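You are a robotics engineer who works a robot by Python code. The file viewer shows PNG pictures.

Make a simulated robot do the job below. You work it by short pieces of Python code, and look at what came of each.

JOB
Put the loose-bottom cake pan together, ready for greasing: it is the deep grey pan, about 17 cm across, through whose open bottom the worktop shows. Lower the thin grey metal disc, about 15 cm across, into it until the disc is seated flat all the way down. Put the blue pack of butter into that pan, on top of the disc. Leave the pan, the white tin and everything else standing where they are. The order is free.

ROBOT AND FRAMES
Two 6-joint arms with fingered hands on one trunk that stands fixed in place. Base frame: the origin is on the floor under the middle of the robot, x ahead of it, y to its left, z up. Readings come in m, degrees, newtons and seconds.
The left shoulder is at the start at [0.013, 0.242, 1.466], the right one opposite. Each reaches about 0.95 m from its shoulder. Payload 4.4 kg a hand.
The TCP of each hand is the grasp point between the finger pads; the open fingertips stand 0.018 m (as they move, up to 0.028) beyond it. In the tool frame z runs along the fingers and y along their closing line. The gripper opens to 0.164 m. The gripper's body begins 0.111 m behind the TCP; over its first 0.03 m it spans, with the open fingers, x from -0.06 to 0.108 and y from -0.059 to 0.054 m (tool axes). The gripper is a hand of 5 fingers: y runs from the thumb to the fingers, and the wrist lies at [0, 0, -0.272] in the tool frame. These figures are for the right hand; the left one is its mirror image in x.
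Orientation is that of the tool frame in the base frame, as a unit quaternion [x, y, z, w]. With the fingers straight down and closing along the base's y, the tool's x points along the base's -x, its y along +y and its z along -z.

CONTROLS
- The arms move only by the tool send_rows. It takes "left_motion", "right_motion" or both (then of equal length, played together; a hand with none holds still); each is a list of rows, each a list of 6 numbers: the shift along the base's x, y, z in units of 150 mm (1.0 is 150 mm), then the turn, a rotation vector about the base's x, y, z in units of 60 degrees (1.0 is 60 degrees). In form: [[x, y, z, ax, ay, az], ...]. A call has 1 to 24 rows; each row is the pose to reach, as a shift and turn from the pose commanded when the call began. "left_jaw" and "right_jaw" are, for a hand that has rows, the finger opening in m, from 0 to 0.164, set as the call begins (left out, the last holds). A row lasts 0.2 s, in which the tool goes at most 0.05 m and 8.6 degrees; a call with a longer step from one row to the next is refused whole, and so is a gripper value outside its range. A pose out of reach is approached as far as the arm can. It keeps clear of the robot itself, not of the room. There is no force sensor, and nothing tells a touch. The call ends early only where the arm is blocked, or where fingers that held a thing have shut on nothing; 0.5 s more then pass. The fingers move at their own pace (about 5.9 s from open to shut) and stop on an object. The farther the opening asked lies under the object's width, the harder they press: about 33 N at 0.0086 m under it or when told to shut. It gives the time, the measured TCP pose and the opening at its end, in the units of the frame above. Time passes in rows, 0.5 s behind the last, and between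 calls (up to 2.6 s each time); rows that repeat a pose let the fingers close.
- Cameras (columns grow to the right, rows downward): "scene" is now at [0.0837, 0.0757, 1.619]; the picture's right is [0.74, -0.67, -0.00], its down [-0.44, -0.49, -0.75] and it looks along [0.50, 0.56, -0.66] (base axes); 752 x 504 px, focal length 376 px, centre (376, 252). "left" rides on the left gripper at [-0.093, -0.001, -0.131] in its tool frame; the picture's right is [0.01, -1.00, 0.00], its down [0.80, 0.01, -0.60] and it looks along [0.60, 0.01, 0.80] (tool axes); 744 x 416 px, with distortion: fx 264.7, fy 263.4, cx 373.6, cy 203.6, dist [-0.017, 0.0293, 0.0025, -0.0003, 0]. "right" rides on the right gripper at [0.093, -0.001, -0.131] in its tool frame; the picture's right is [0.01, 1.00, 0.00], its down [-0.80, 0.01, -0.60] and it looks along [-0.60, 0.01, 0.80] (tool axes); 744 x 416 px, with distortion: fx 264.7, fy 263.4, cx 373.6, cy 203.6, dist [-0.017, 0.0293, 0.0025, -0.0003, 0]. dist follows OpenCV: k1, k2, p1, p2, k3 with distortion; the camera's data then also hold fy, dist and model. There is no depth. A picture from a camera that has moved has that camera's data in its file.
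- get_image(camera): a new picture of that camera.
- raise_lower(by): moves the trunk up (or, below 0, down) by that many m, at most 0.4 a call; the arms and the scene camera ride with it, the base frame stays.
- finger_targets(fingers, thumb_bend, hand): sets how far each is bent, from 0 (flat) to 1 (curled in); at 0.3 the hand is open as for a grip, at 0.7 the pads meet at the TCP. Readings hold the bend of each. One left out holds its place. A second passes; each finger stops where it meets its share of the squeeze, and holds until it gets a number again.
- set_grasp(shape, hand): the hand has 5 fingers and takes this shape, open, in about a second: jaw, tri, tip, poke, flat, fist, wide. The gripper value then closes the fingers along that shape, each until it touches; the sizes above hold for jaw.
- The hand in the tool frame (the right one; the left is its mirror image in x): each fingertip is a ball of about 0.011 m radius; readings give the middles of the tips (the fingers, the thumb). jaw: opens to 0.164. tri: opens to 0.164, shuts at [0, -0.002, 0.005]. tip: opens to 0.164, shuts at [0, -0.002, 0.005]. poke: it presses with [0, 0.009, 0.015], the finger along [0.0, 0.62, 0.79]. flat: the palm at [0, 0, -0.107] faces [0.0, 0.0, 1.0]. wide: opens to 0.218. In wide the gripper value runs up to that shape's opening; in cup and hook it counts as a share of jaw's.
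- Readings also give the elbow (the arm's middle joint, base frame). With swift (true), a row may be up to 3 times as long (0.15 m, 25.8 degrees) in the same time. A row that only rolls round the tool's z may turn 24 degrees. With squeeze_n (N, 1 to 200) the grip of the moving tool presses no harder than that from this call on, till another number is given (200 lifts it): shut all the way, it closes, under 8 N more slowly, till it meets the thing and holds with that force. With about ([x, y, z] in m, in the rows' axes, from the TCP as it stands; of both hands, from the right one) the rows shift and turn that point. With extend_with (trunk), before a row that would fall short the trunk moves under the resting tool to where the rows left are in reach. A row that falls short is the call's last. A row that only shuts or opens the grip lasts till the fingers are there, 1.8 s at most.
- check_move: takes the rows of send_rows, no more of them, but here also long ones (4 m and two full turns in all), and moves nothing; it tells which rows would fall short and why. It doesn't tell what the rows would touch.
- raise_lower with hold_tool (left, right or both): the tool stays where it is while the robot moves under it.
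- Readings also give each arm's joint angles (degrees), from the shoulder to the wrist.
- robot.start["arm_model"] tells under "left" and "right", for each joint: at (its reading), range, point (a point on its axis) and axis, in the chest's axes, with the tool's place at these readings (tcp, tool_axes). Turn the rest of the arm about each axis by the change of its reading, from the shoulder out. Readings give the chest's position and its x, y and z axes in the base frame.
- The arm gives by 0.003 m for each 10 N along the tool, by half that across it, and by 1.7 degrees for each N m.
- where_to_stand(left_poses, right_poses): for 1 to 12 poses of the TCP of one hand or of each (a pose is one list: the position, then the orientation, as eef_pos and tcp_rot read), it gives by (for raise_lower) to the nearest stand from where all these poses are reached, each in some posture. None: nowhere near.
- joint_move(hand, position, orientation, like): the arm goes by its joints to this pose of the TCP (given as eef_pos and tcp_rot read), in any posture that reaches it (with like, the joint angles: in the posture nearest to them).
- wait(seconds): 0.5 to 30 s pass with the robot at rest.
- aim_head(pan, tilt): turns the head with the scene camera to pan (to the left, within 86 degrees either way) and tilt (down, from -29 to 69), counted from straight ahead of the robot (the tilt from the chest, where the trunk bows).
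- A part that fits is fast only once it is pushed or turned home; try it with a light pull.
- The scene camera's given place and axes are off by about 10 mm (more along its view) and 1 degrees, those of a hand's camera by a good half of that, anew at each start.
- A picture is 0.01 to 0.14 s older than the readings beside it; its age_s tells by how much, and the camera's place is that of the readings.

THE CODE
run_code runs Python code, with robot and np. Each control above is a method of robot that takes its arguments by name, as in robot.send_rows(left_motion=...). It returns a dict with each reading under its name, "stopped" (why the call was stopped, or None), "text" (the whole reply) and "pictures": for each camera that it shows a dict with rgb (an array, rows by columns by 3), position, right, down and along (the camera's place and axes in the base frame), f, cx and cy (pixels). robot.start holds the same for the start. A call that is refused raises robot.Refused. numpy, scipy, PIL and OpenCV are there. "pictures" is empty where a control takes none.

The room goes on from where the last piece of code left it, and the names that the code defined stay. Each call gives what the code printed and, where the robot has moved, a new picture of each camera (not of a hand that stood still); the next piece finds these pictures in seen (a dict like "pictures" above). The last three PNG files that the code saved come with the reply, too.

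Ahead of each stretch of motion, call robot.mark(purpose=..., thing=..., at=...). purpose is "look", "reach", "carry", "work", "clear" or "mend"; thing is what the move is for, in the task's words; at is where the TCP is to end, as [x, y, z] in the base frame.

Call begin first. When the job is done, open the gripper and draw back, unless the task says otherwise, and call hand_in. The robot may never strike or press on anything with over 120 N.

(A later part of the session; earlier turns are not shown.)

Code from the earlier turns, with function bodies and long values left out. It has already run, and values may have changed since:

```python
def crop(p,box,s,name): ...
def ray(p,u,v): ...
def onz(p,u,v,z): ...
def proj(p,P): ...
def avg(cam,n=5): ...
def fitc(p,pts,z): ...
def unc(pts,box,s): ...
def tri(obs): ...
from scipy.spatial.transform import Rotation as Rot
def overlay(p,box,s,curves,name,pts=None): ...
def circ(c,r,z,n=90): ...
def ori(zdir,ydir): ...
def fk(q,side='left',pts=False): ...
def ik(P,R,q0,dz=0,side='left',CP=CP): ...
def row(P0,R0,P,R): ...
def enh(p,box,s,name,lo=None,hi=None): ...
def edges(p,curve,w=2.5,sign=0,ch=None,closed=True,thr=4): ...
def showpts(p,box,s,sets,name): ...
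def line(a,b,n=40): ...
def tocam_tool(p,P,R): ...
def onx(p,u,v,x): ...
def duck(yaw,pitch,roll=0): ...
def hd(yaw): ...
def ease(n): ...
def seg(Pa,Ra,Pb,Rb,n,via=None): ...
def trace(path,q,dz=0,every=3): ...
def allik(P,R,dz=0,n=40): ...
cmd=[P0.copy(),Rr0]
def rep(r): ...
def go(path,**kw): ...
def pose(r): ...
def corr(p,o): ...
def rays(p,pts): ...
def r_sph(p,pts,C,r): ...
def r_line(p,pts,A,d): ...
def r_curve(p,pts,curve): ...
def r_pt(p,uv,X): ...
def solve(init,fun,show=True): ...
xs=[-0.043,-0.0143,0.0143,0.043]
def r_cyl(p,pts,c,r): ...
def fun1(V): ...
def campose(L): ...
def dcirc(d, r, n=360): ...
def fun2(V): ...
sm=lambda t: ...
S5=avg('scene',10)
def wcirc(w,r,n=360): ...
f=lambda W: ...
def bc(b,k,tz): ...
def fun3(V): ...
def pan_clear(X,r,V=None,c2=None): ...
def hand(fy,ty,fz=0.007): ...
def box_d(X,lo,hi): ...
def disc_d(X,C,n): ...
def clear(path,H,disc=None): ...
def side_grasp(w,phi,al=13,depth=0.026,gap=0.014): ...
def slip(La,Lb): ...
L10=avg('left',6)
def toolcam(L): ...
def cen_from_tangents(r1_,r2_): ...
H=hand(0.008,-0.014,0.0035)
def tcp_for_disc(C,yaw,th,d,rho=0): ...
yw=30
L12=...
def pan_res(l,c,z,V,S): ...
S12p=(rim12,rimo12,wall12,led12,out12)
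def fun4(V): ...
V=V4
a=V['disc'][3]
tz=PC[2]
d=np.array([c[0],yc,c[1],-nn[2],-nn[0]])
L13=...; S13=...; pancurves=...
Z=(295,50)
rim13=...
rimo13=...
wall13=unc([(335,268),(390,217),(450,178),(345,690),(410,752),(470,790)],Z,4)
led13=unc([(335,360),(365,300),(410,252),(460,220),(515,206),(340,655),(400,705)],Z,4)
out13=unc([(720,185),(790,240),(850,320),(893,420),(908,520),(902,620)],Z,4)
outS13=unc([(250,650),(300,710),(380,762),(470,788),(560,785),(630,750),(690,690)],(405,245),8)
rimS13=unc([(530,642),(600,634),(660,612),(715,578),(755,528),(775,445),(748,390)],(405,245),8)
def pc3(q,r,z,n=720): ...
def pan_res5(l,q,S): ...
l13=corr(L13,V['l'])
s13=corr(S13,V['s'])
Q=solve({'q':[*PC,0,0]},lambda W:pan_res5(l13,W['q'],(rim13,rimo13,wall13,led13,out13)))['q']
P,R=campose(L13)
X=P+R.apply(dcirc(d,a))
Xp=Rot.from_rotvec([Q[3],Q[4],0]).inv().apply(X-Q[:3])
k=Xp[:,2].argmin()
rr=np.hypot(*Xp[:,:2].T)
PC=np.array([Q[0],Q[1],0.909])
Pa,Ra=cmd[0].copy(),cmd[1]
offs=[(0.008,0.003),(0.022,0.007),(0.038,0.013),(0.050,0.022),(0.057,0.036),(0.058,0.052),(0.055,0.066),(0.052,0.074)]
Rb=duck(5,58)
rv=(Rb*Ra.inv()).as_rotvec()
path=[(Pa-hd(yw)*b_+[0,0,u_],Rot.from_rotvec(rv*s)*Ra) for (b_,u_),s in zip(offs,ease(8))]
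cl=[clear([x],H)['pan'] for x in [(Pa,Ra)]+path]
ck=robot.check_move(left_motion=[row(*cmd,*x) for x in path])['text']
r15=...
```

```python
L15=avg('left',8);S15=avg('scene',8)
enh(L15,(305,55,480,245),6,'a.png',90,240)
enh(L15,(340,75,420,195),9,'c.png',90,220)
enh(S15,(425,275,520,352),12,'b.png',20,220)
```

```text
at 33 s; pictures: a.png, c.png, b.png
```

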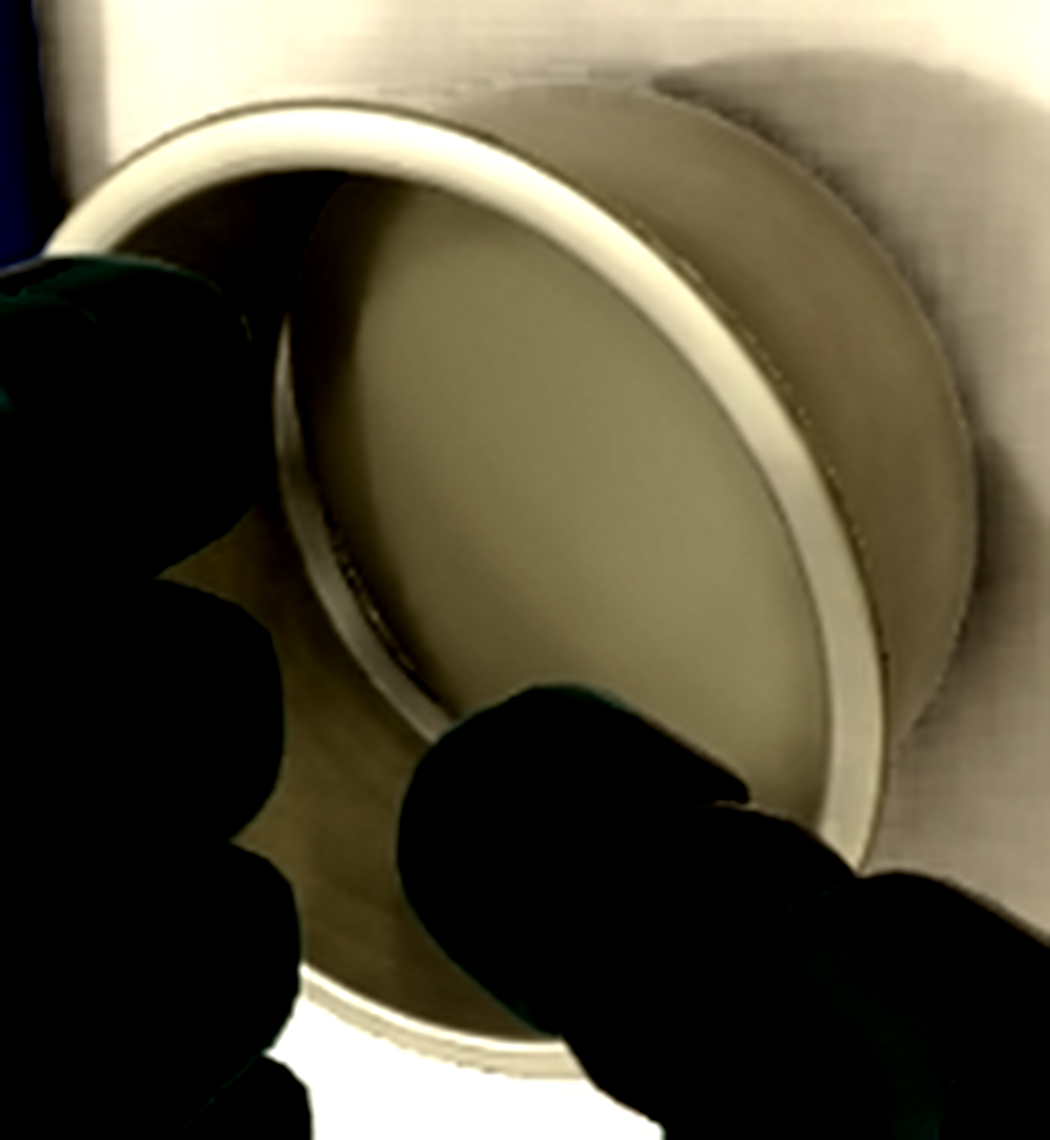

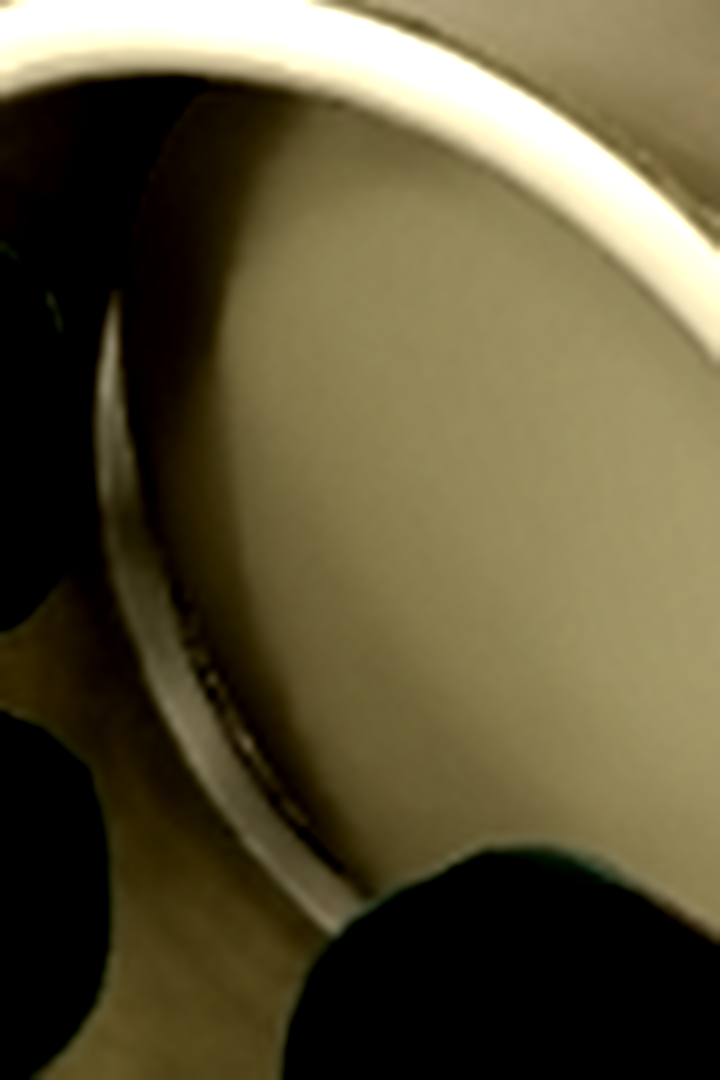

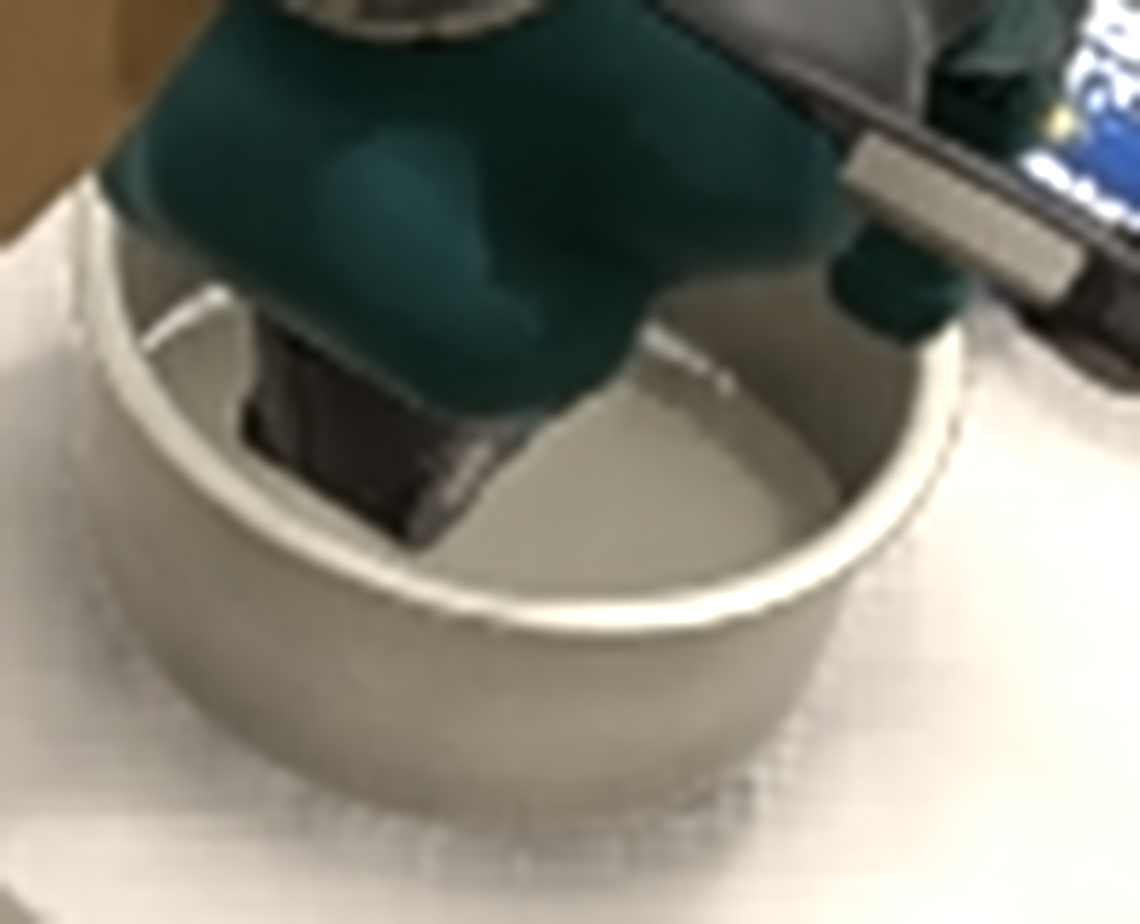

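```python
Z=(305,55)
rim15=unc([(115,252),(170,205),(240,177),(320,168),(420,183),(520,228),(620,297),(705,390),(775,500),(818,620),(833,730),(822,820),(310,970),(380,1010),(460,1035),(540,1041)],Z,6)
rimo15=unc([(50,245),(110,170),(200,118),(300,98),(400,107),(500,140),(600,200),(700,285),(790,400),(855,540),(887,680),(880,810),(320,1007),(420,1052),(540,1078)],Z,6)
wall15=unc([(278,345),(273,420),(283,500),(308,575),(350,655),(420,732)],Z,6)
out15=unc([(500,92),(580,82),(660,92),(740,126),(820,180),(890,255),(945,355),(975,470),(975,570),(950,665),(905,738)],Z,6)
dk15=unc([(200,92),(160,150),(135,220),(125,300),(132,400),(150,510),(180,620),(225,730),(285,820),(355,895)],(340,75),9)
dks15=unc([(150,358),(210,308),(650,350),(740,398),(800,445),(838,495)],(425,275),12)
l15=corr(L15,V['l']);s15=corr(S15,V['s']);p=V['pan']
Q=solve({'q':PC},lambda W:{'rim':r_curve(l15,rim15,circ(W['q'],p[3],W['q'][2]+p[2],720)),'rimo':r_curve(l15,rimo15,circ(W['q'],V['ro'][0],W['q'][2]+p[2],720)),'wall':r_curve(l15,wall15,circ(W['q'],p[4],W['q'][2]+.0015,720))/.5,'out':r_curve(l15,out15,circ(W['q'],V['ro'][1],W['q'][2],720))})['q']
def fd(W):
    X=wcirc(W['w'],a,720);return {'L':r_curve(l15,dk15,X)/.6,'S':r_curve(s15,dks15,X)/1,'z':[(X[:,2].min()-Q[2]-.0015)/.001],'r':[(np.hypot(*(X[:,:2]-Q[:2]).T).max()-.0742)/.0007]}
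wj=solve({'w':[Q[0]-.004,Q[1]-.002,Q[2]+.02,-.15,.25]},fd)['w'];nj=Rot.from_rotvec([*wj[3:],0]).apply([0,0,1]);X=wcirc(wj,a)-Q
print(np.degrees(np.arccos(nj[2])),np.degrees(np.arctan2(nj[1],nj[0])),X[X[:,2].argmin()],X[X[:,2].argmax()])
overlay(l15,(305,55,480,245),6,[wcirc(wj,a,90),circ(Q,p[4],Q[2]+.0015),circ(Q,p[5],Q[2]+.0015)],'a.png')
enh(L10,(480,0,560,125),9,'b.png',120,255)
```

```text
q [0.6326 0.3641 0.909 ] +- [0.0003 0.0003 0.0006]
{'rim': 0.36, 'rimo': 0.48, 'wall': 0.29, 'out': 0.27}
w [ 0.6279  0.3607  0.935  -0.2059  0.28  ] +- [0.0012 0.0008 0.0027 0.0195 0.0337]
{'L': 0.83, 'S': 1.22, 'z': 0.25, 'r': 0.58}
19.910035862745318 36.32769413790643 [0.05059478 0.03668757 0.00124562] [-0.05993954 -0.04355893  0.05071733]
at 33 s; pictures: a.png, b.png
```

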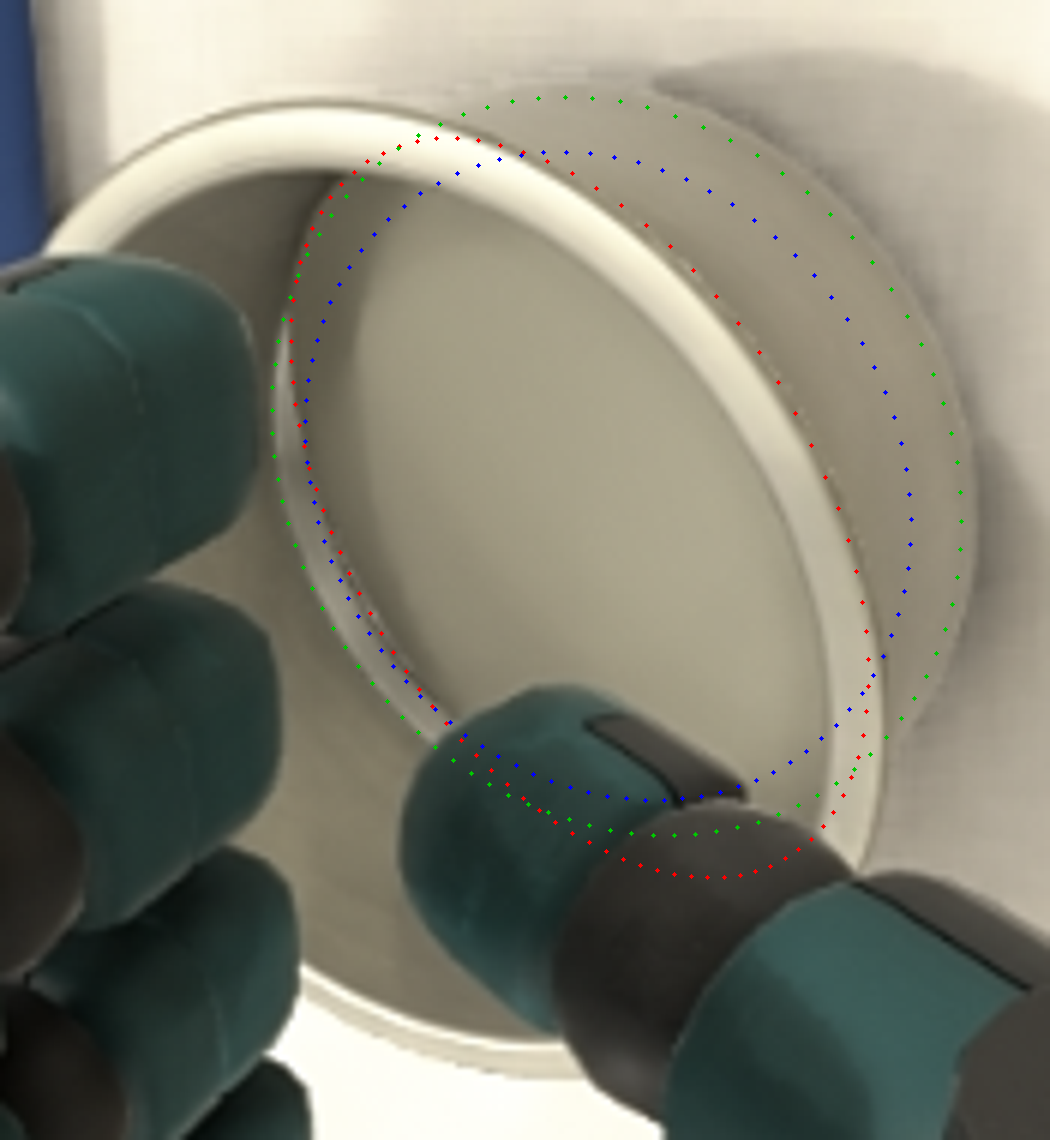

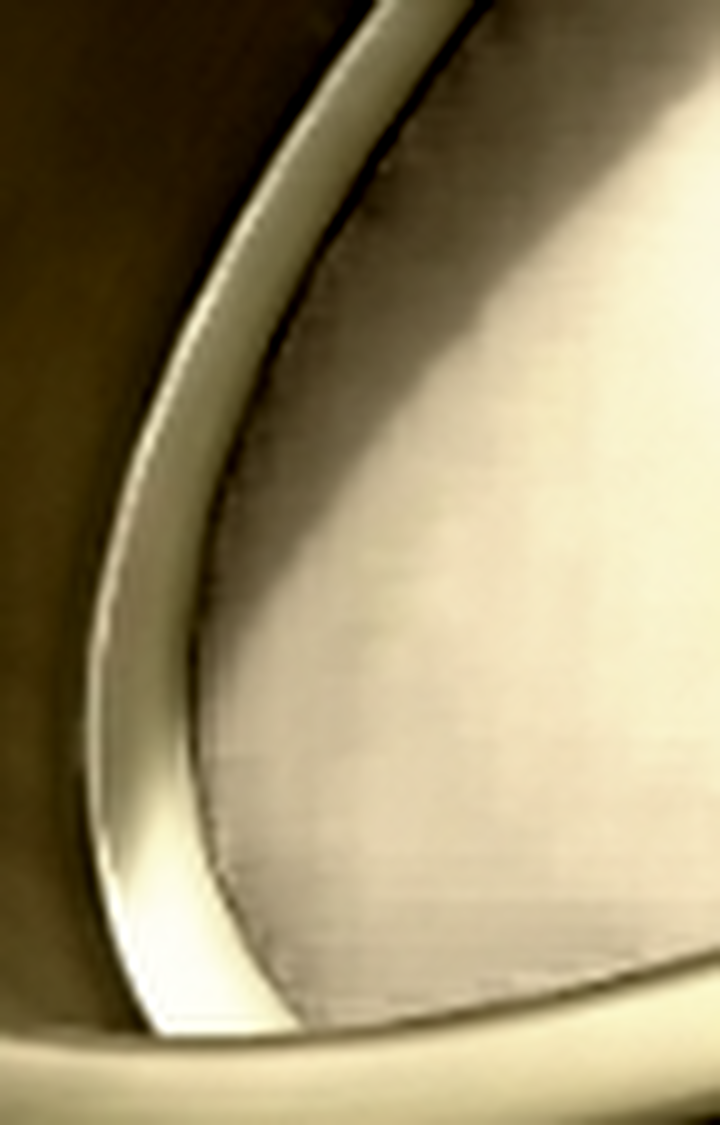

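```python
cmd[0],cmd[1]=campose(L15);PC=Q.copy();tz=PC[2]
import re
def ckm(P,R):
    t=robot.check_move(left_motion=[row(*cmd,P,R)])['text'].split('\n')[0];m=re.search(r'trunk moved by (\S+)',t)
    return 'ok' if t.startswith('every') else (m.group(1) if m else ('post' if 'another posture' in t else 'none'))
R=duck(0,70)
for zw in (1.30,1.17,1.05,0.9):
    print(zw,[(x,ckm(np.array([x,0.22,zw])+R.apply([0,0,.272]),R)) for x in (0.70,0.72,0.73,0.74,0.75,0.76,0.78,0.80,0.85,0.9)])
s5=corr(S5,V['s']);l12=corr(corr(L12,V['l']),V['l12'])
for nm,qs,ql in (('div1',(563,492),(457,275)),('div2',(333,357),(363,652)),('cross1',(668,400),(312,165)),('egg1',(492,362),(310,420)),('egg2',(292,225),(222,738))):
    print(nm,tri([(s5,unc([qs],(485,235),11)[0]),(l12,unc([ql],(280,0),8)[0])]))
print([onz(s5,*q,0.929).round(3) for q in unc([(120,228),(808,640)],(485,235),11)])
```

```text
1.3 [(0.7, 'ok'), (0.72, '-0.1'), (0.73, 'none'), (0.74, 'none'), (0.75, 'none'), (0.76, 'none'), (0.78, 'none'), (0.8, 'none'), (0.85, 'none'), (0.9, 'none')]
1.17 [(0.7, '-0.15'), (0.72, '-0.25'), (0.73, '-0.3'), (0.74, '-0.35'), (0.75, '-0.45'), (0.76, 'none'), (0.78, 'none'), (0.8, 'none'), (0.85, 'none'), (0.9, 'none')]
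1.05 [(0.7, '-0.25'), (0.72, '-0.3'), (0.73, '-0.35'), (0.74, '-0.4'), (0.75, '-0.4'), (0.76, '-0.45'), (0.78, '-0.55'), (0.8, 'none'), (0.85, 'none'), (0.9, 'none')]
0.9 [(0.7, '-0.35'), (0.72, '-0.5'), (0.73, '-0.55'), (0.74, '-0.55'), (0.75, '-0.45'), (0.76, '-0.5'), (0.78, '-0.55'), (0.8, '-0.6'), (0.85, 'none'), (0.9, 'none')]
div1 (array([0.8788, 0.3094, 0.9222]), [np.float64(0.0006), np.float64(0.0006)])
div2 (array([0.8607, 0.3668, 0.9376]), [np.float64(0.0002), np.float64(0.0002)])
cross1 (array([0.9282, 0.3086, 0.9211]), [np.float64(0.0003), np.float64(0.0003)])
egg1 (array([0.8848, 0.338 , 0.941 ]), [np.float64(0.0), np.float64(0.0)])
egg2 (array([0.8981, 0.4012, 0.9362]), [np.float64(0.0007), np.float64(0.0007)])
[array([0.871, 0.434, 0.929]), array([0.869, 0.243, 0.929])]
at 33 s; pictures: scene
```

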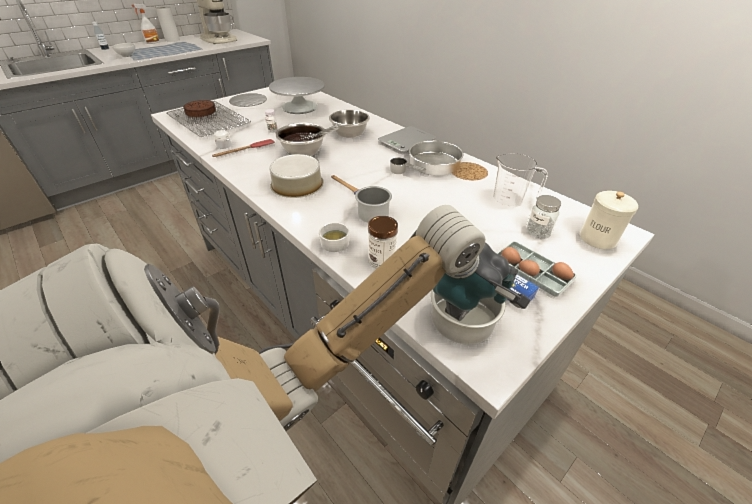

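```python
def pan_d(X,c2=None):
    c2=PC if c2 is None else c2
    rho=np.hypot(X[:,0]-c2[0],X[:,1]-c2[1]);z=X[:,2]-tz
    wall=np.hypot(np.maximum(np.abs(rho-0.0765)-0.0023,0),np.maximum(z-0.0755,0))
    lip=np.hypot(np.maximum(np.abs(rho-0.080)-0.0058,0),np.maximum(np.abs(z-0.0735)-0.002,0))
    return np.minimum(wall,lip)
def pan_clear(X,r,V=None,c2=None): return (pan_d(X,c2)-r).min()
def jawhand(o): return hand(0.0113+o/2,-0.0145-o/2)
res=[]
for o in (0.0,0.07,0.09,0.11):
  H=jawhand(o);X0=np.concatenate([v[0] for v in H.values()]);r0=np.concatenate([v[1] for v in H.values()])
  tips=np.array([[x,0.0113+o/2,0.007] for x in xs]+[[0,-0.0145-o/2,0.003]]);rt=np.array([.0113]*4+[.0145])
  other=np.linalg.norm(X0-tips[0],axis=1)>0.012
  for fi in (0,3):
   other=np.linalg.norm(X0-tips[fi],axis=1)>0.012
   for y_ in (range(-70,11,10) if fi==0 else range(60,121,15)):
    for p_ in range(50,101,10):
     for l_ in range(-30,31,10):
        R=Rot.from_rotvec(hd(y_)*np.radians(l_))*duck(y_,p_)
        T=PC-hd(34)*0.060+[0,0,0.056];P=T-R.apply(tips[fi])
        Tw=P+R.apply(tips);hgt=disc_d(Tw,wj[:3],nj)-rt;lead=np.delete(hgt,fi).min()-hgt[fi]
        cs=[]
        for dz in (0.01,0,-0.015):
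            X=P+R.apply(X0)+[0,0,dz];cs.append(min((pan_d(X)-r0)[other].min(),(X[:,2]-r0).min()-tz))
        res.append((round(min(min(cs),lead*0.6),4),o,fi,y_,p_,l_,round(min(cs),4),round(lead,4),round(np.degrees((R*cmd[1].inv()).magnitude()))))
res.sort(reverse=True)
for o in (0.0,0.07,0.09,0.11):
    for r_ in [r for r in res if r[1]==o and r[2]==0][:7]: print([float(x) for x in r_])
```

```text
[-0.0001, 0.0, 0.0, -40.0, 100.0, -10.0, -0.0001, 0.0047, 64.0]
[-0.0016, 0.0, 0.0, -60.0, 90.0, -10.0, -0.0016, 0.0049, 75.0]
[-0.0018, 0.0, 0.0, -70.0, 80.0, -10.0, -0.0018, 0.0046, 80.0]
[-0.0019, 0.0, 0.0, -40.0, 100.0, 0.0, -0.0019, 0.0095, 61.0]
[-0.0022, 0.0, 0.0, -50.0, 90.0, 0.0, -0.0022, 0.0098, 63.0]
[-0.0031, 0.0, 0.0, -50.0, 100.0, -20.0, -0.0031, -0.0002, 77.0]
[-0.0032, 0.0, 0.0, -60.0, 90.0, -20.0, -0.0032, -0.0003, 79.0]
[0.0054, 0.07, 0.0, -30.0, 100.0, 0.0, 0.0055, 0.009, 54.0]
[0.0049, 0.07, 0.0, -20.0, 100.0, 0.0, 0.0067, 0.0081, 49.0]
[0.0049, 0.07, 0.0, -20.0, 90.0, 0.0, 0.0055, 0.0081, 41.0]
[0.0048, 0.07, 0.0, -20.0, 100.0, 10.0, 0.0048, 0.0127, 48.0]
[0.0047, 0.07, 0.0, -30.0, 90.0, 0.0, 0.0047, 0.009, 47.0]
[0.0042, 0.07, 0.0, -20.0, 80.0, 0.0, 0.0042, 0.0081, 33.0]
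[0.0041, 0.07, 0.0, -40.0, 100.0, 0.0, 0.0041, 0.0095, 61.0]
[0.0051, 0.09, 0.0, -30.0, 100.0, 0.0, 0.0051, 0.009, 54.0]
[0.0049, 0.09, 0.0, -20.0, 100.0, 0.0, 0.0061, 0.0081, 49.0]
[0.0048, 0.09, 0.0, -20.0, 90.0, 0.0, 0.0048, 0.0081, 41.0]
[0.0042, 0.09, 0.0, -30.0, 90.0, 0.0, 0.0042, 0.009, 47.0]
[0.004, 0.09, 0.0, -20.0, 100.0, 10.0, 0.004, 0.0127, 48.0]
[0.004, 0.09, 0.0, -40.0, 100.0, 0.0, 0.004, 0.0095, 61.0]
[0.0036, 0.09, 0.0, -40.0, 90.0, 0.0, 0.0036, 0.0095, 55.0]
[0.0049, 0.11, 0.0, -20.0, 100.0, 0.0, 0.0053, 0.0081, 49.0]
[0.0046, 0.11, 0.0, -30.0, 100.0, 0.0, 0.0046, 0.009, 54.0]
[0.0039, 0.11, 0.0, -20.0, 90.0, 0.0, 0.0039, 0.0081, 41.0]
[0.0038, 0.11, 0.0, -40.0, 100.0, 0.0, 0.0038, 0.0095, 61.0]
[0.0036, 0.11, 0.0, -30.0, 90.0, 0.0, 0.0036, 0.009, 47.0]
[0.0032, 0.11, 0.0, -40.0, 90.0, 0.0, 0.0032, 0.0095, 55.0]
[0.003, 0.11, 0.0, -50.0, 100.0, -10.0, 0.0054, 0.0049, 72.0]
at 33 s; pictures: none, as the robot has not moved
```

```python
o=0.075;H=jawhand(o);Rp=duck(-20,82);tip0=np.array([xs[0],0.0113+o/2,0.007])
def press_pose(z,rad=0.060): return PC-hd(34)*rad+[0,0,z]-Rp.apply(tip0)
cmd[0]=(campose(L15)[0]+pose(r15)[0])/2
Ph=press_pose(0.098,0.057)
path=seg(cmd[0],cmd[1],Ph,Rp,13,via=Ph+[0,-0.01,0.05])
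full=path+seg(Ph,Rp,press_pose(0.04),Rp,6)
print(clear(path,H),clear(path,jawhand(0.01)),clear(path,jawhand(0.04)));trace(full,r15['left_joint angles'])
ck=robot.check_move(left_motion=[row(*cmd,*x) for x in full])['text'];print(ck)
if ck.startswith('every row'):
    robot.mark(purpose='reach',thing='thin grey metal disc',at=press_pose(0.056).tolist())
    r16=go(path,left_jaw=o)
    L16=avg('left',6);S16=avg('scene',6);P,R=campose(L16);print(P,cmd[0])
    overlay(corr(L16,V['l']),(200,0,520,260),3.6,[wcirc(wj,a,60)]+pancurves(V),'a.png')
    overlay(corr(S16,V['s']),(400,240,530,355),8,[wcirc(wj,a,60),P+R.apply(r16['left_fingertips'])],'b.png')
```

```text
{'pan': 0.0171, 'table': 0.0734, 'oven': 0.1074, 'tin': 0.188, 'disc': 1.0} {'pan': 0.0068, 'table': 0.078, 'oven': 0.1119, 'tin': 0.1814, 'disc': 1.0} {'pan': 0.0096, 'table': 0.0759, 'oven': 0.1099, 'tin': 0.184, 'disc': 1.0}
   [0.566 0.338 1.068] [ 15.4  25.3   0.  107.6  21.9 -93.2  11.5] 0.0 el [0.15 0.39 1.17] wr [0.44 0.33 1.31]
   [0.559 0.363 1.053] [ 17.5  30.2   0.  101.2  30.  -95.    4.2] 0.0 el [0.16 0.41 1.19] wr [0.46 0.37 1.31]
   [0.555 0.38  1.032] [ 20.6  31.6   0.   92.7  33.5 -97.4  -5.6] 0.0 el [0.18 0.42 1.2 ] wr [0.49 0.39 1.3 ]
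   [0.554 0.388 1.012] [ 23.7  30.8   0.   84.9  33.3 -99.3 -13.9] 0.0 el [0.19 0.41 1.2 ] wr [0.51 0.4  1.28]
   [0.553 0.389 0.99 ] [ 23.8  29.4   0.   81.4  31.8 -97.6 -16.7] 0.0 el [0.2 0.4 1.2] wr [0.52 0.4  1.26]
   [0.552 0.388 0.956] [ 22.7  27.5   0.   77.8  29.7 -93.3 -18.6] 0.0 el [0.19 0.39 1.19] wr [0.52 0.4  1.23]
   [0.551 0.388 0.949] [ 22.6  27.1   0.   77.   29.3 -92.4 -19. ] 0.0 el [0.19 0.39 1.19] wr [0.52 0.4  1.22]
every row is in reach
left fingertips at the last pose, as now bent (base frame): [[0.559, 0.339, 0.946], [0.569, 0.366, 0.946], [0.578, 0.392, 0.946], [0.588, 0.419, 0.946], [0.54, 0.391, 0.943]]
stopped None t 36.1 pos [0.5548, 0.388, 1.0061] w 0.0737 bend [0.52, 0.52] q [23.5, 30.8, 0.0, 85.4, 33.7, -100.6, -14.7]
 tips [[-0.043, 0.048, 0.0066], [-0.0139, 0.0481, 0.0069], [0.0133, 0.0474, 0.0071], [0.043, 0.0477, 0.0067], [-0.0002, -0.0514, 0.0033]]
 err mm [ 1.1 -1.5 -1. ] deg [-0.25  0.38 -0.03] chest [0.0113, 0.0012, 1.4645]
[0.55609455 0.38784324 1.00544512] [0.55373654 0.38954393 1.00712637]
at 36 s; pictures: scene, left, a.png, b.png
```

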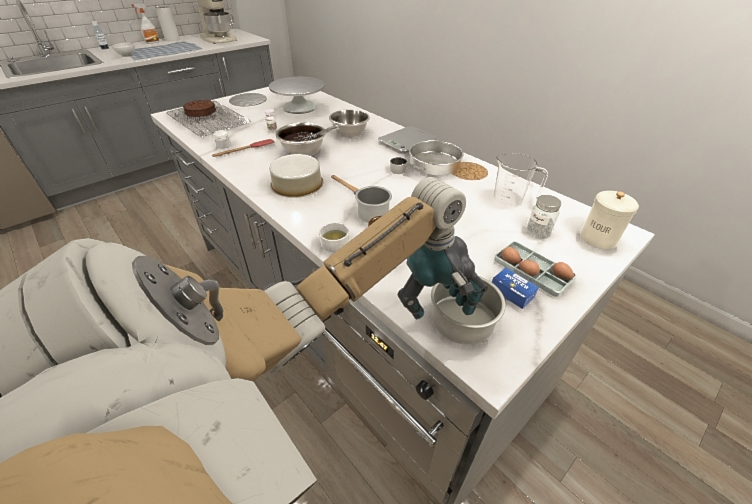

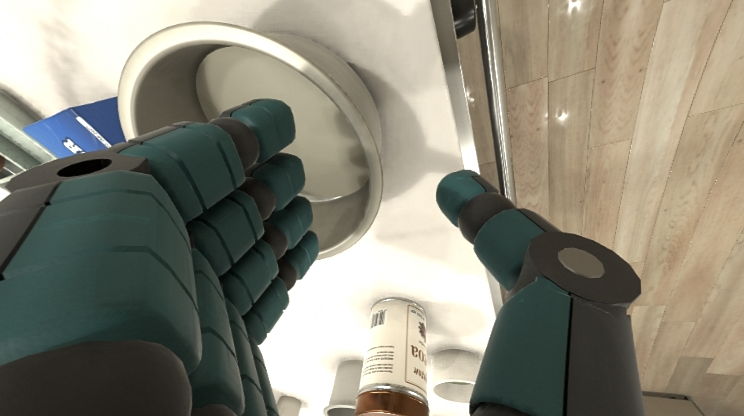

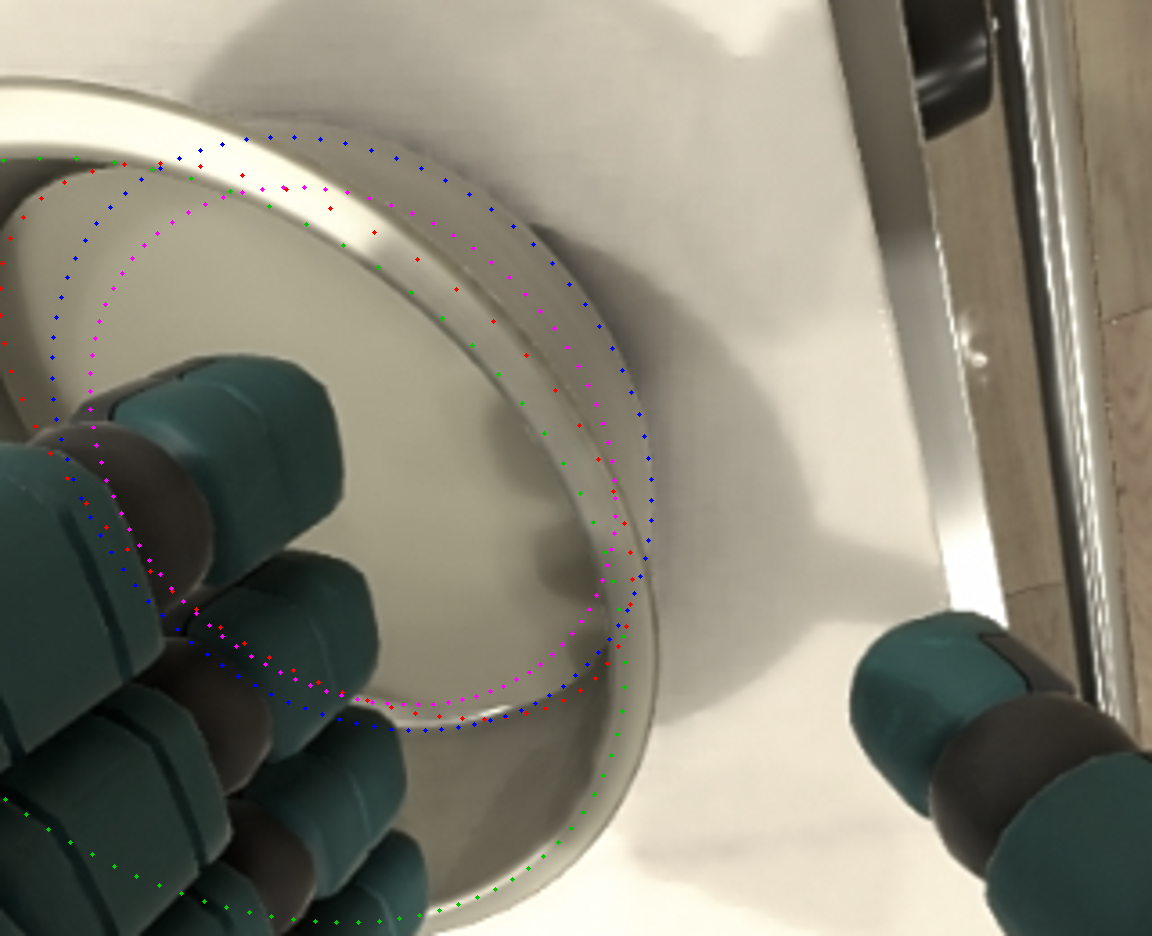

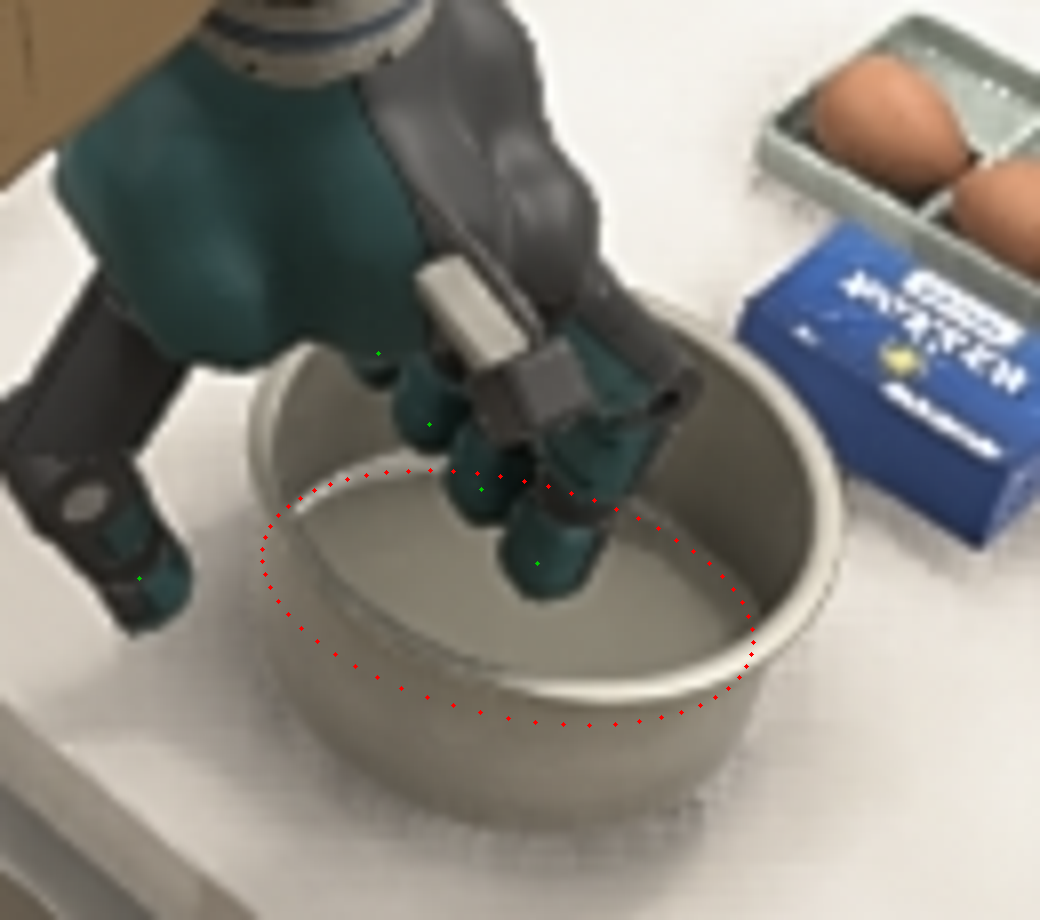

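```python
l16=corr(L16,V['l']);Z=(200,0)
rim16=unc([(10,159),(90,159),(180,176),(270,212),(360,262),(440,322),(510,398),(565,485),(600,580),(612,680),(595,775),(550,845),(480,895)],Z,3.6)
rimo16=unc([(10,77),(110,85),(210,113),(320,170),(430,240),(520,325),(590,430),(640,550),(660,660),(645,770),(590,855),(500,915)],Z,3.6)
out16=unc([(300,116),(400,140),(490,193),(570,270),(625,360),(652,460)],Z,3.6)
Ex=edges(l16,circ(PC,V['ro'][0],tz+p[2]),5,0);Ex=Ex[(Ex[:,0]<190)&(Ex[:,1]<135)]
Q=solve({'q':PC},lambda W:{'rim':r_curve(l16,rim16,circ(W['q'],p[3],W['q'][2]+p[2],720)),'rimo':r_curve(l16,list(rimo16)+list(Ex[::2]),circ(W['q'],V['ro'][0],W['q'][2]+p[2],720)),'out':r_curve(l16,out16,circ(W['q'],V['ro'][1],W['q'][2],720)),'z':[(W['q'][2]-0.909)/.001]})['q']
assert np.linalg.norm(Q-PC)<0.005
PC=Q.copy();tz=PC[2];cmd[0]=campose(L16)[0]
tip0=np.array([xs[0],0.0478,0.007])
path=[(press_pose(z,rad),Rp) for z,rad in ((0.092,0.058),(0.083,0.0585),(0.074,0.059),(0.066,0.0595),(0.060,0.0595),(0.056,0.0595),(0.052,0.0595),(0.048,0.0595),(0.045,0.0595),(0.043,0.0595))]
print(clear(path,H))
robot.mark(purpose='work',thing='thin grey metal disc',at=path[-1][0].tolist())
r17=go(path)
L17=avg('left',6);S17=avg('scene',6);P,R=campose(L17);print(P,cmd[0])
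overlay(corr(L17,V['l']),(20,0,420,340),3,[wcirc(wj,a,40),circ(PC,p[3],tz+p[2],40),circ(PC,p[4],tz+.002,40)],'a.png')
overlay(corr(S17,V['s']),(400,240,530,355),8,[wcirc(wj,a,30),circ(PC,p[3],tz+p[2],30),circ(PC,p[4],tz+.002,30)],'b.png')
```

```text
q [0.6341 0.3631 0.9091] +- [0.0002 0.0001 0.0004]
{'rim': 0.71, 'rimo': 0.66, 'out': 0.81, 'z': 0.13}
{'pan': 0.0041, 'table': 0.0186, 'oven': 0.0527, 'tin': 0.1755, 'disc': 1.0}
stopped None t 38.5 pos [0.5567, 0.3872, 0.9631] w 0.0754 bend [0.51, 0.52] q [21.5, 29.1, 0.0, 80.7, 33.3, -92.9, -17.3]
 tips [[-0.0432, 0.0495, 0.0066], [-0.0143, 0.05, 0.006], [0.0134, 0.0501, 0.0065], [0.0427, 0.049, 0.0053], [-0.0002, -0.0514, 0.0033]]
 err mm [ 2.7  0.5 10.7] deg [-2.05 -1.28  0.28] chest [0.0082, 0.0011, 1.4647]
[0.55738219 0.38705148 0.96291252] [0.55403629 0.38674523 0.95240973]
at 38 s; pictures: scene, left, a.png, b.png
```

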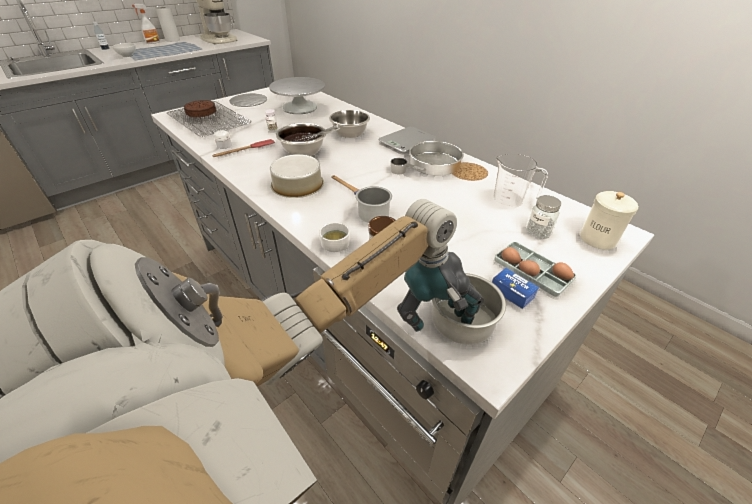

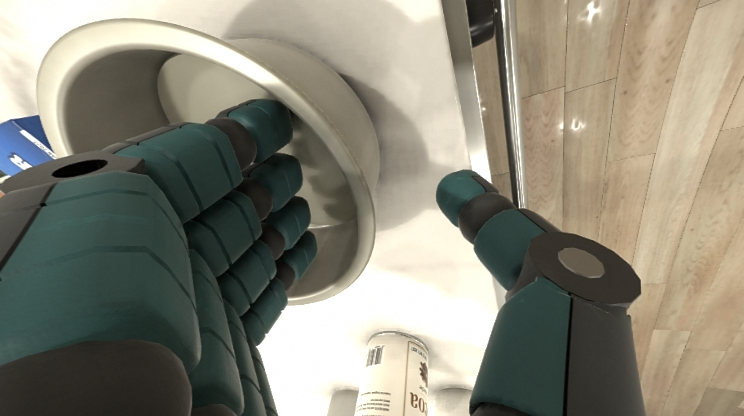

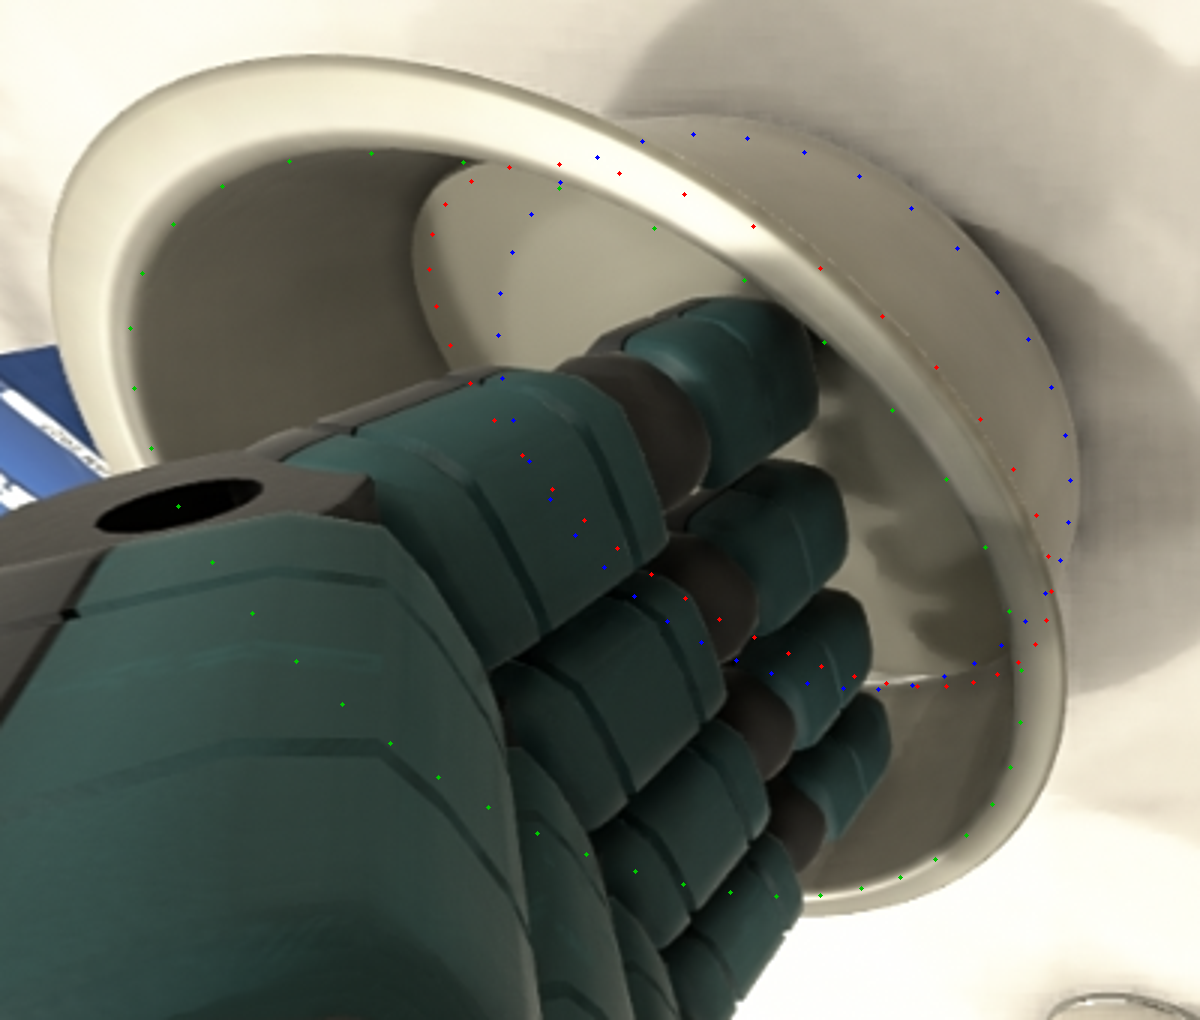

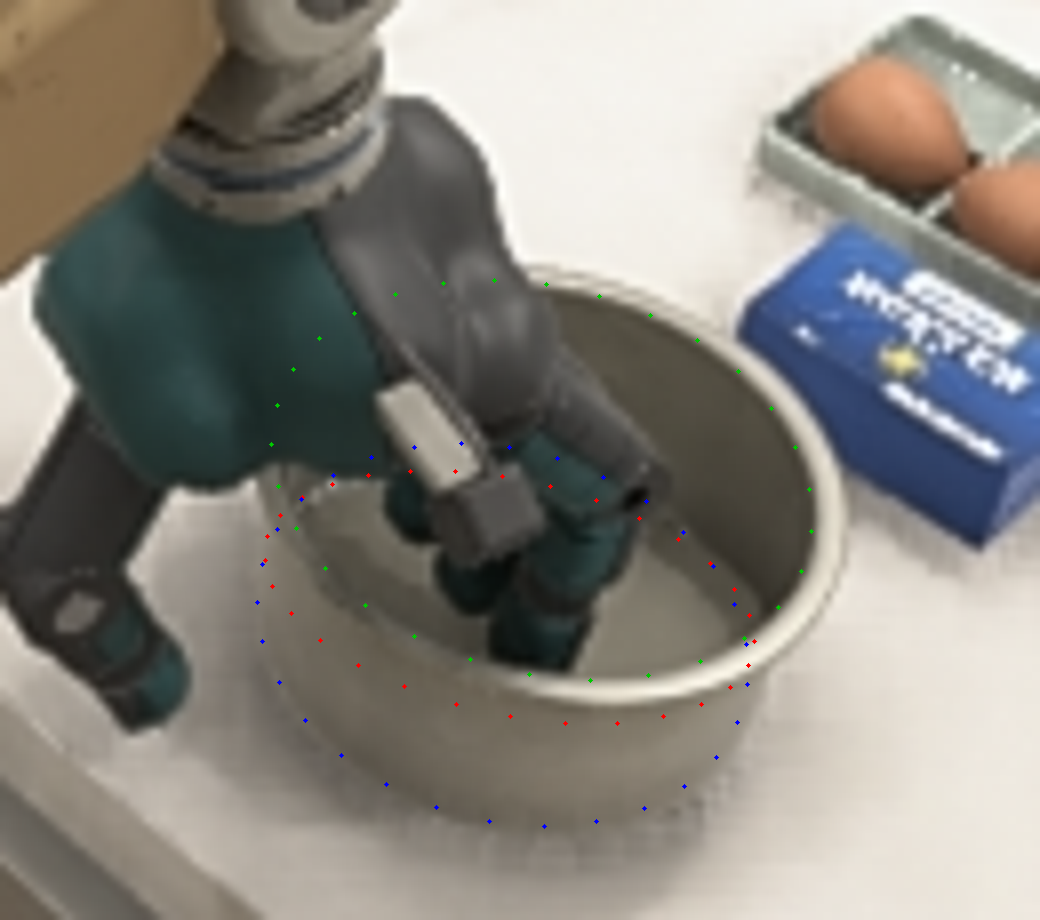

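```python
import time, os
print(os.cpu_count())
def cr(a,b): return np.stack([a[...,1]*b[...,2]-a[...,2]*b[...,1],a[...,2]*b[...,0]-a[...,0]*b[...,2],a[...,0]*b[...,1]-a[...,1]*b[...,0]],-1)
def params(B,seed=0):
    g=np.random.default_rng(seed)
    Pm=dict(h=g.choice([.001,.0015,.002,.003],B),t=g.choice([.0012,.0015,.002],B),mu=g.choice([.3,.4,.5,.7,1.],B),N=g.choice([16,24,32],B),ph=g.uniform(0,1,B),R=g.uniform(.0736,.0752,B),muf=g.choice([.9,1.3],B))
    Pm['mut']=np.maximum(Pm['mu'],g.choice([.4,.6],B));k=np.sqrt(Pm['R']**2-.0726**2);Pm['rl']=.0726*np.cos(.34)-k*np.sin(.34)+.0006
    return Pm
def sim(Pm,ftraj,T,fixed=False,dt=4e-4):
    # slope runs down toward +x. ftraj(t): commanded fingertip centre.
    B=len(Pm['h']);A=.0726;NS=32;ar=np.arange(B)
    act=np.arange(NS)[None]<Pm['N'][:,None];ang0=(np.arange(NS)[None]+Pm['ph'][:,None])*2*np.pi/Pm['N'][:,None]
    th=.38;k=np.sqrt(Pm['R']**2-A*A);ht=Pm['t']/2
    c=np.stack([-k*np.sin(th)*.95,0*k,A*np.sin(th)+ht],1);m=np.tile([np.sin(th),0,np.cos(th)],(B,1));v=np.zeros((B,3));w=np.zeros((B,3))
    pp=np.zeros((B,3));pv=np.zeros((B,3));py=np.zeros(B);pw=np.zeros(B)
    f=np.tile(ftraj(0),(B,1)).astype(float);fv=np.zeros((B,3));M=.8;I=M*A*A/2;MP=1.5;IP=MP*A*A;MF=.5;Wd=.7;Wp=1.6
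    be=np.radians([0,5,10,15,20,25,30,36,43,51,60,70,80,90]);cb,sb=np.cos(be),np.sin(be)
    NC=2*NS+2;S=np.zeros((B,NC,3));K=np.r_[np.full(NC-1,1.2e5),1.5e4];SP=np.zeros((B,8,2));ez=np.array([0,0,1.])
    done=np.zeros(B,bool);tdone=np.full(B,np.nan);Fmax=np.zeros(B);ring=np.stack([np.cos(np.arange(8)*np.pi/4),np.sin(np.arange(8)*np.pi/4)],1)*.075
    out={}
    for it in range(int(T/dt)):
        an=ang0+py[:,None];n=np.stack([np.cos(an),np.sin(an),0*an],-1);nm=(n*m[:,None]).sum(-1);nc=(n*(c-pp)[:,None]).sum(-1)
        dm=nm[...,None]*cb-m[:,2,None,None]*sb
        pen=(nc-Pm['rl'][:,None])[...,None]*cb-(c[:,2]-Pm['h'])[:,None,None]*sb+A*np.sqrt(1.0000001-dm*dm)+ht[:,None,None]*np.abs(dm)
        j=pen.argmin(-1);pl=pen.min(-1)*act;pwl=(pen[...,0]+(Pm['rl']-Pm['R'])[:,None])*act
        D=np.concatenate([n*cb[j][...,None]-ez*sb[j][...,None],n,np.tile(-ez,(B,1,1)),m[:,None]],1)
        Dm=(D*m[:,None]).sum(-1,keepdims=True);rad=D-Dm*m[:,None];r=A*rad/(np.linalg.norm(rad,axis=-1,keepdims=True)+1e-9)+ht[:,None,None]*np.tanh(Dm*20)*m[:,None]
        hf=((f-c)*m).sum(1);r[:,-1]=f-c-m*(hf-ht)[:,None]
        P_=np.maximum(np.concatenate([pl,pwl,-(c[:,2]+r[:,-2,2])[:,None],(.0113+ht-hf)[:,None]],1),0)
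        rp=r+(c-pp)[:,None];vr=v[:,None]+cr(w[:,None],r)
        vr[:,:-2,0]-=pv[:,0,None]-pw[:,None]*rp[:,:-2,1];vr[:,:-2,1]-=pv[:,1,None]+pw[:,None]*rp[:,:-2,0];vr[:,-1]-=fv
        vn=(vr*D).sum(-1);Nn=np.maximum(K*P_+60*vn*(P_>0),0)
        S+=vr*dt*K[:,None]*.7;S-=(S*D).sum(-1,keepdims=True)*D
        mu=np.concatenate([np.tile(Pm['mu'][:,None],(1,2*NS)),Pm['mut'][:,None],Pm['muf'][:,None]],1)
        S*=np.minimum(1,mu*Nn/(np.linalg.norm(S,axis=-1)+1e-12))[...,None]
        F=-Nn[...,None]*D-S;live=(~done)[:,None]
        v=(v+dt*(F.sum(1)-Wd*ez-4*v)/M)*live;w=(w+dt*(cr(r,F).sum(1)-4*A*A/2*w)/I)*live;c+=v*dt;m+=cr(w,m)*dt;m/=np.linalg.norm(m,axis=1,keepdims=True)
        fv=(fv+dt*((ftraj(it*dt)-f)*[3500,3500,2500]-F[:,-1]-50*fv)/MF)*live;f+=fv*dt;Fmax=np.maximum(Fmax,np.linalg.norm(F[:,-1],axis=1))
        if not fixed:
            Fp=-F[:,:-2].sum(1);Tp=-cr(rp[:,:-2],F[:,:-2]).sum(1);Nt=np.maximum(Wp-Fp[:,2],.01);cop=np.stack([Tp[:,1],-Tp[:,0]],1)/Nt[:,None]
            q=np.minimum(np.linalg.norm(cop,axis=1)/.075,.95);kap=q*(2-q*q)/(1-q*q);wt=np.exp(kap[:,None]*(cop/(np.linalg.norm(cop,axis=1,keepdims=True)+1e-9))@ring.T/.075);wt/=wt.sum(1,keepdims=True)
            SP+=(pv[:,None,:2]+pw[:,None,None]*np.stack([-ring[:,1],ring[:,0]],1))*dt*3e4
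            SP*=np.minimum(1,(Pm['mut']*Nt)[:,None]*wt/(np.linalg.norm(SP,axis=-1)+1e-12))[...,None]
            pv[:,:2]+=dt*(Fp[:,:2]-SP.sum(1)-10*pv[:,:2])/MP;pw+=dt*(Tp[:,2]-(ring[:,0]*SP[...,1]-ring[:,1]*SP[...,0]).sum(1)-10*A*A*pw)/IP
            pv*=live;pw*=live[:,0];pp+=pv*dt;py+=pw*dt
        nd=(m[:,2]>np.cos(.17))&~done;tdone[nd]=it*dt;done|=nd
    return dict(done=done,t=tdone,th=np.degrees(np.arccos(m[:,2])),az=np.degrees(np.arctan2(m[:,1],m[:,0])),F=Fmax,pp=np.linalg.norm(pp,axis=1),py=np.degrees(py))
def traj(pts):
    pts=np.array(pts,float)
    def f(t):
        az,r,z=[np.interp(t,pts[:,0],pts[:,i]) for i in (1,2,3)];return np.array([-r*np.cos(np.radians(az)),r*np.sin(np.radians(az)),z])
    return f
Pm=params(60);t0=time.time()
o1=sim(Pm,traj([(0,0,.058,.07),(.3,0,.058,.06),(.9,0,.058,.043)]),1.1);print(time.time()-t0,o1['done'].mean(),np.median(o1['F'][~o1['done']]))
for k_ in ('h','t','mu','N'): print(k_,{float(u):round(float(o1['done'][Pm[k_]==u].mean()),2) for u in np.unique(Pm[k_])})
print(o1['th'].round(0))
```

```text
2
6.2242608070373535 0.0 29.11296071754739
h {0.001: 0.0, 0.0015: 0.0, 0.002: 0.0, 0.003: 0.0}
t {0.0012: 0.0, 0.0015: 0.0, 0.002: 0.0}
mu {0.3: 0.0, 0.4: 0.0, 0.5: 0.0, 0.7: 0.0, 1.0: 0.0}
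N {16.0: 0.0, 24.0: 0.0, 32.0: 0.0}
[21. 19. 20. 19. 20. 18. 19. 19. 19. 20. 20. 21. 20. 19. 21. 20. 19. 19.
 20. 20. 19. 20. 20. 19. 19. 20. 20. 19. 20. 20. 20. 19. 19. 21. 18. 20.
 19. 19. 19. 20. 19. 19. 19. 18. 19. 20. 19. 19. 19. 19. 20. 19. 19. 21.
 20. 20. 19. 20. 20. 20.]
at 38 s; pictures: none, as the robot has not moved
```

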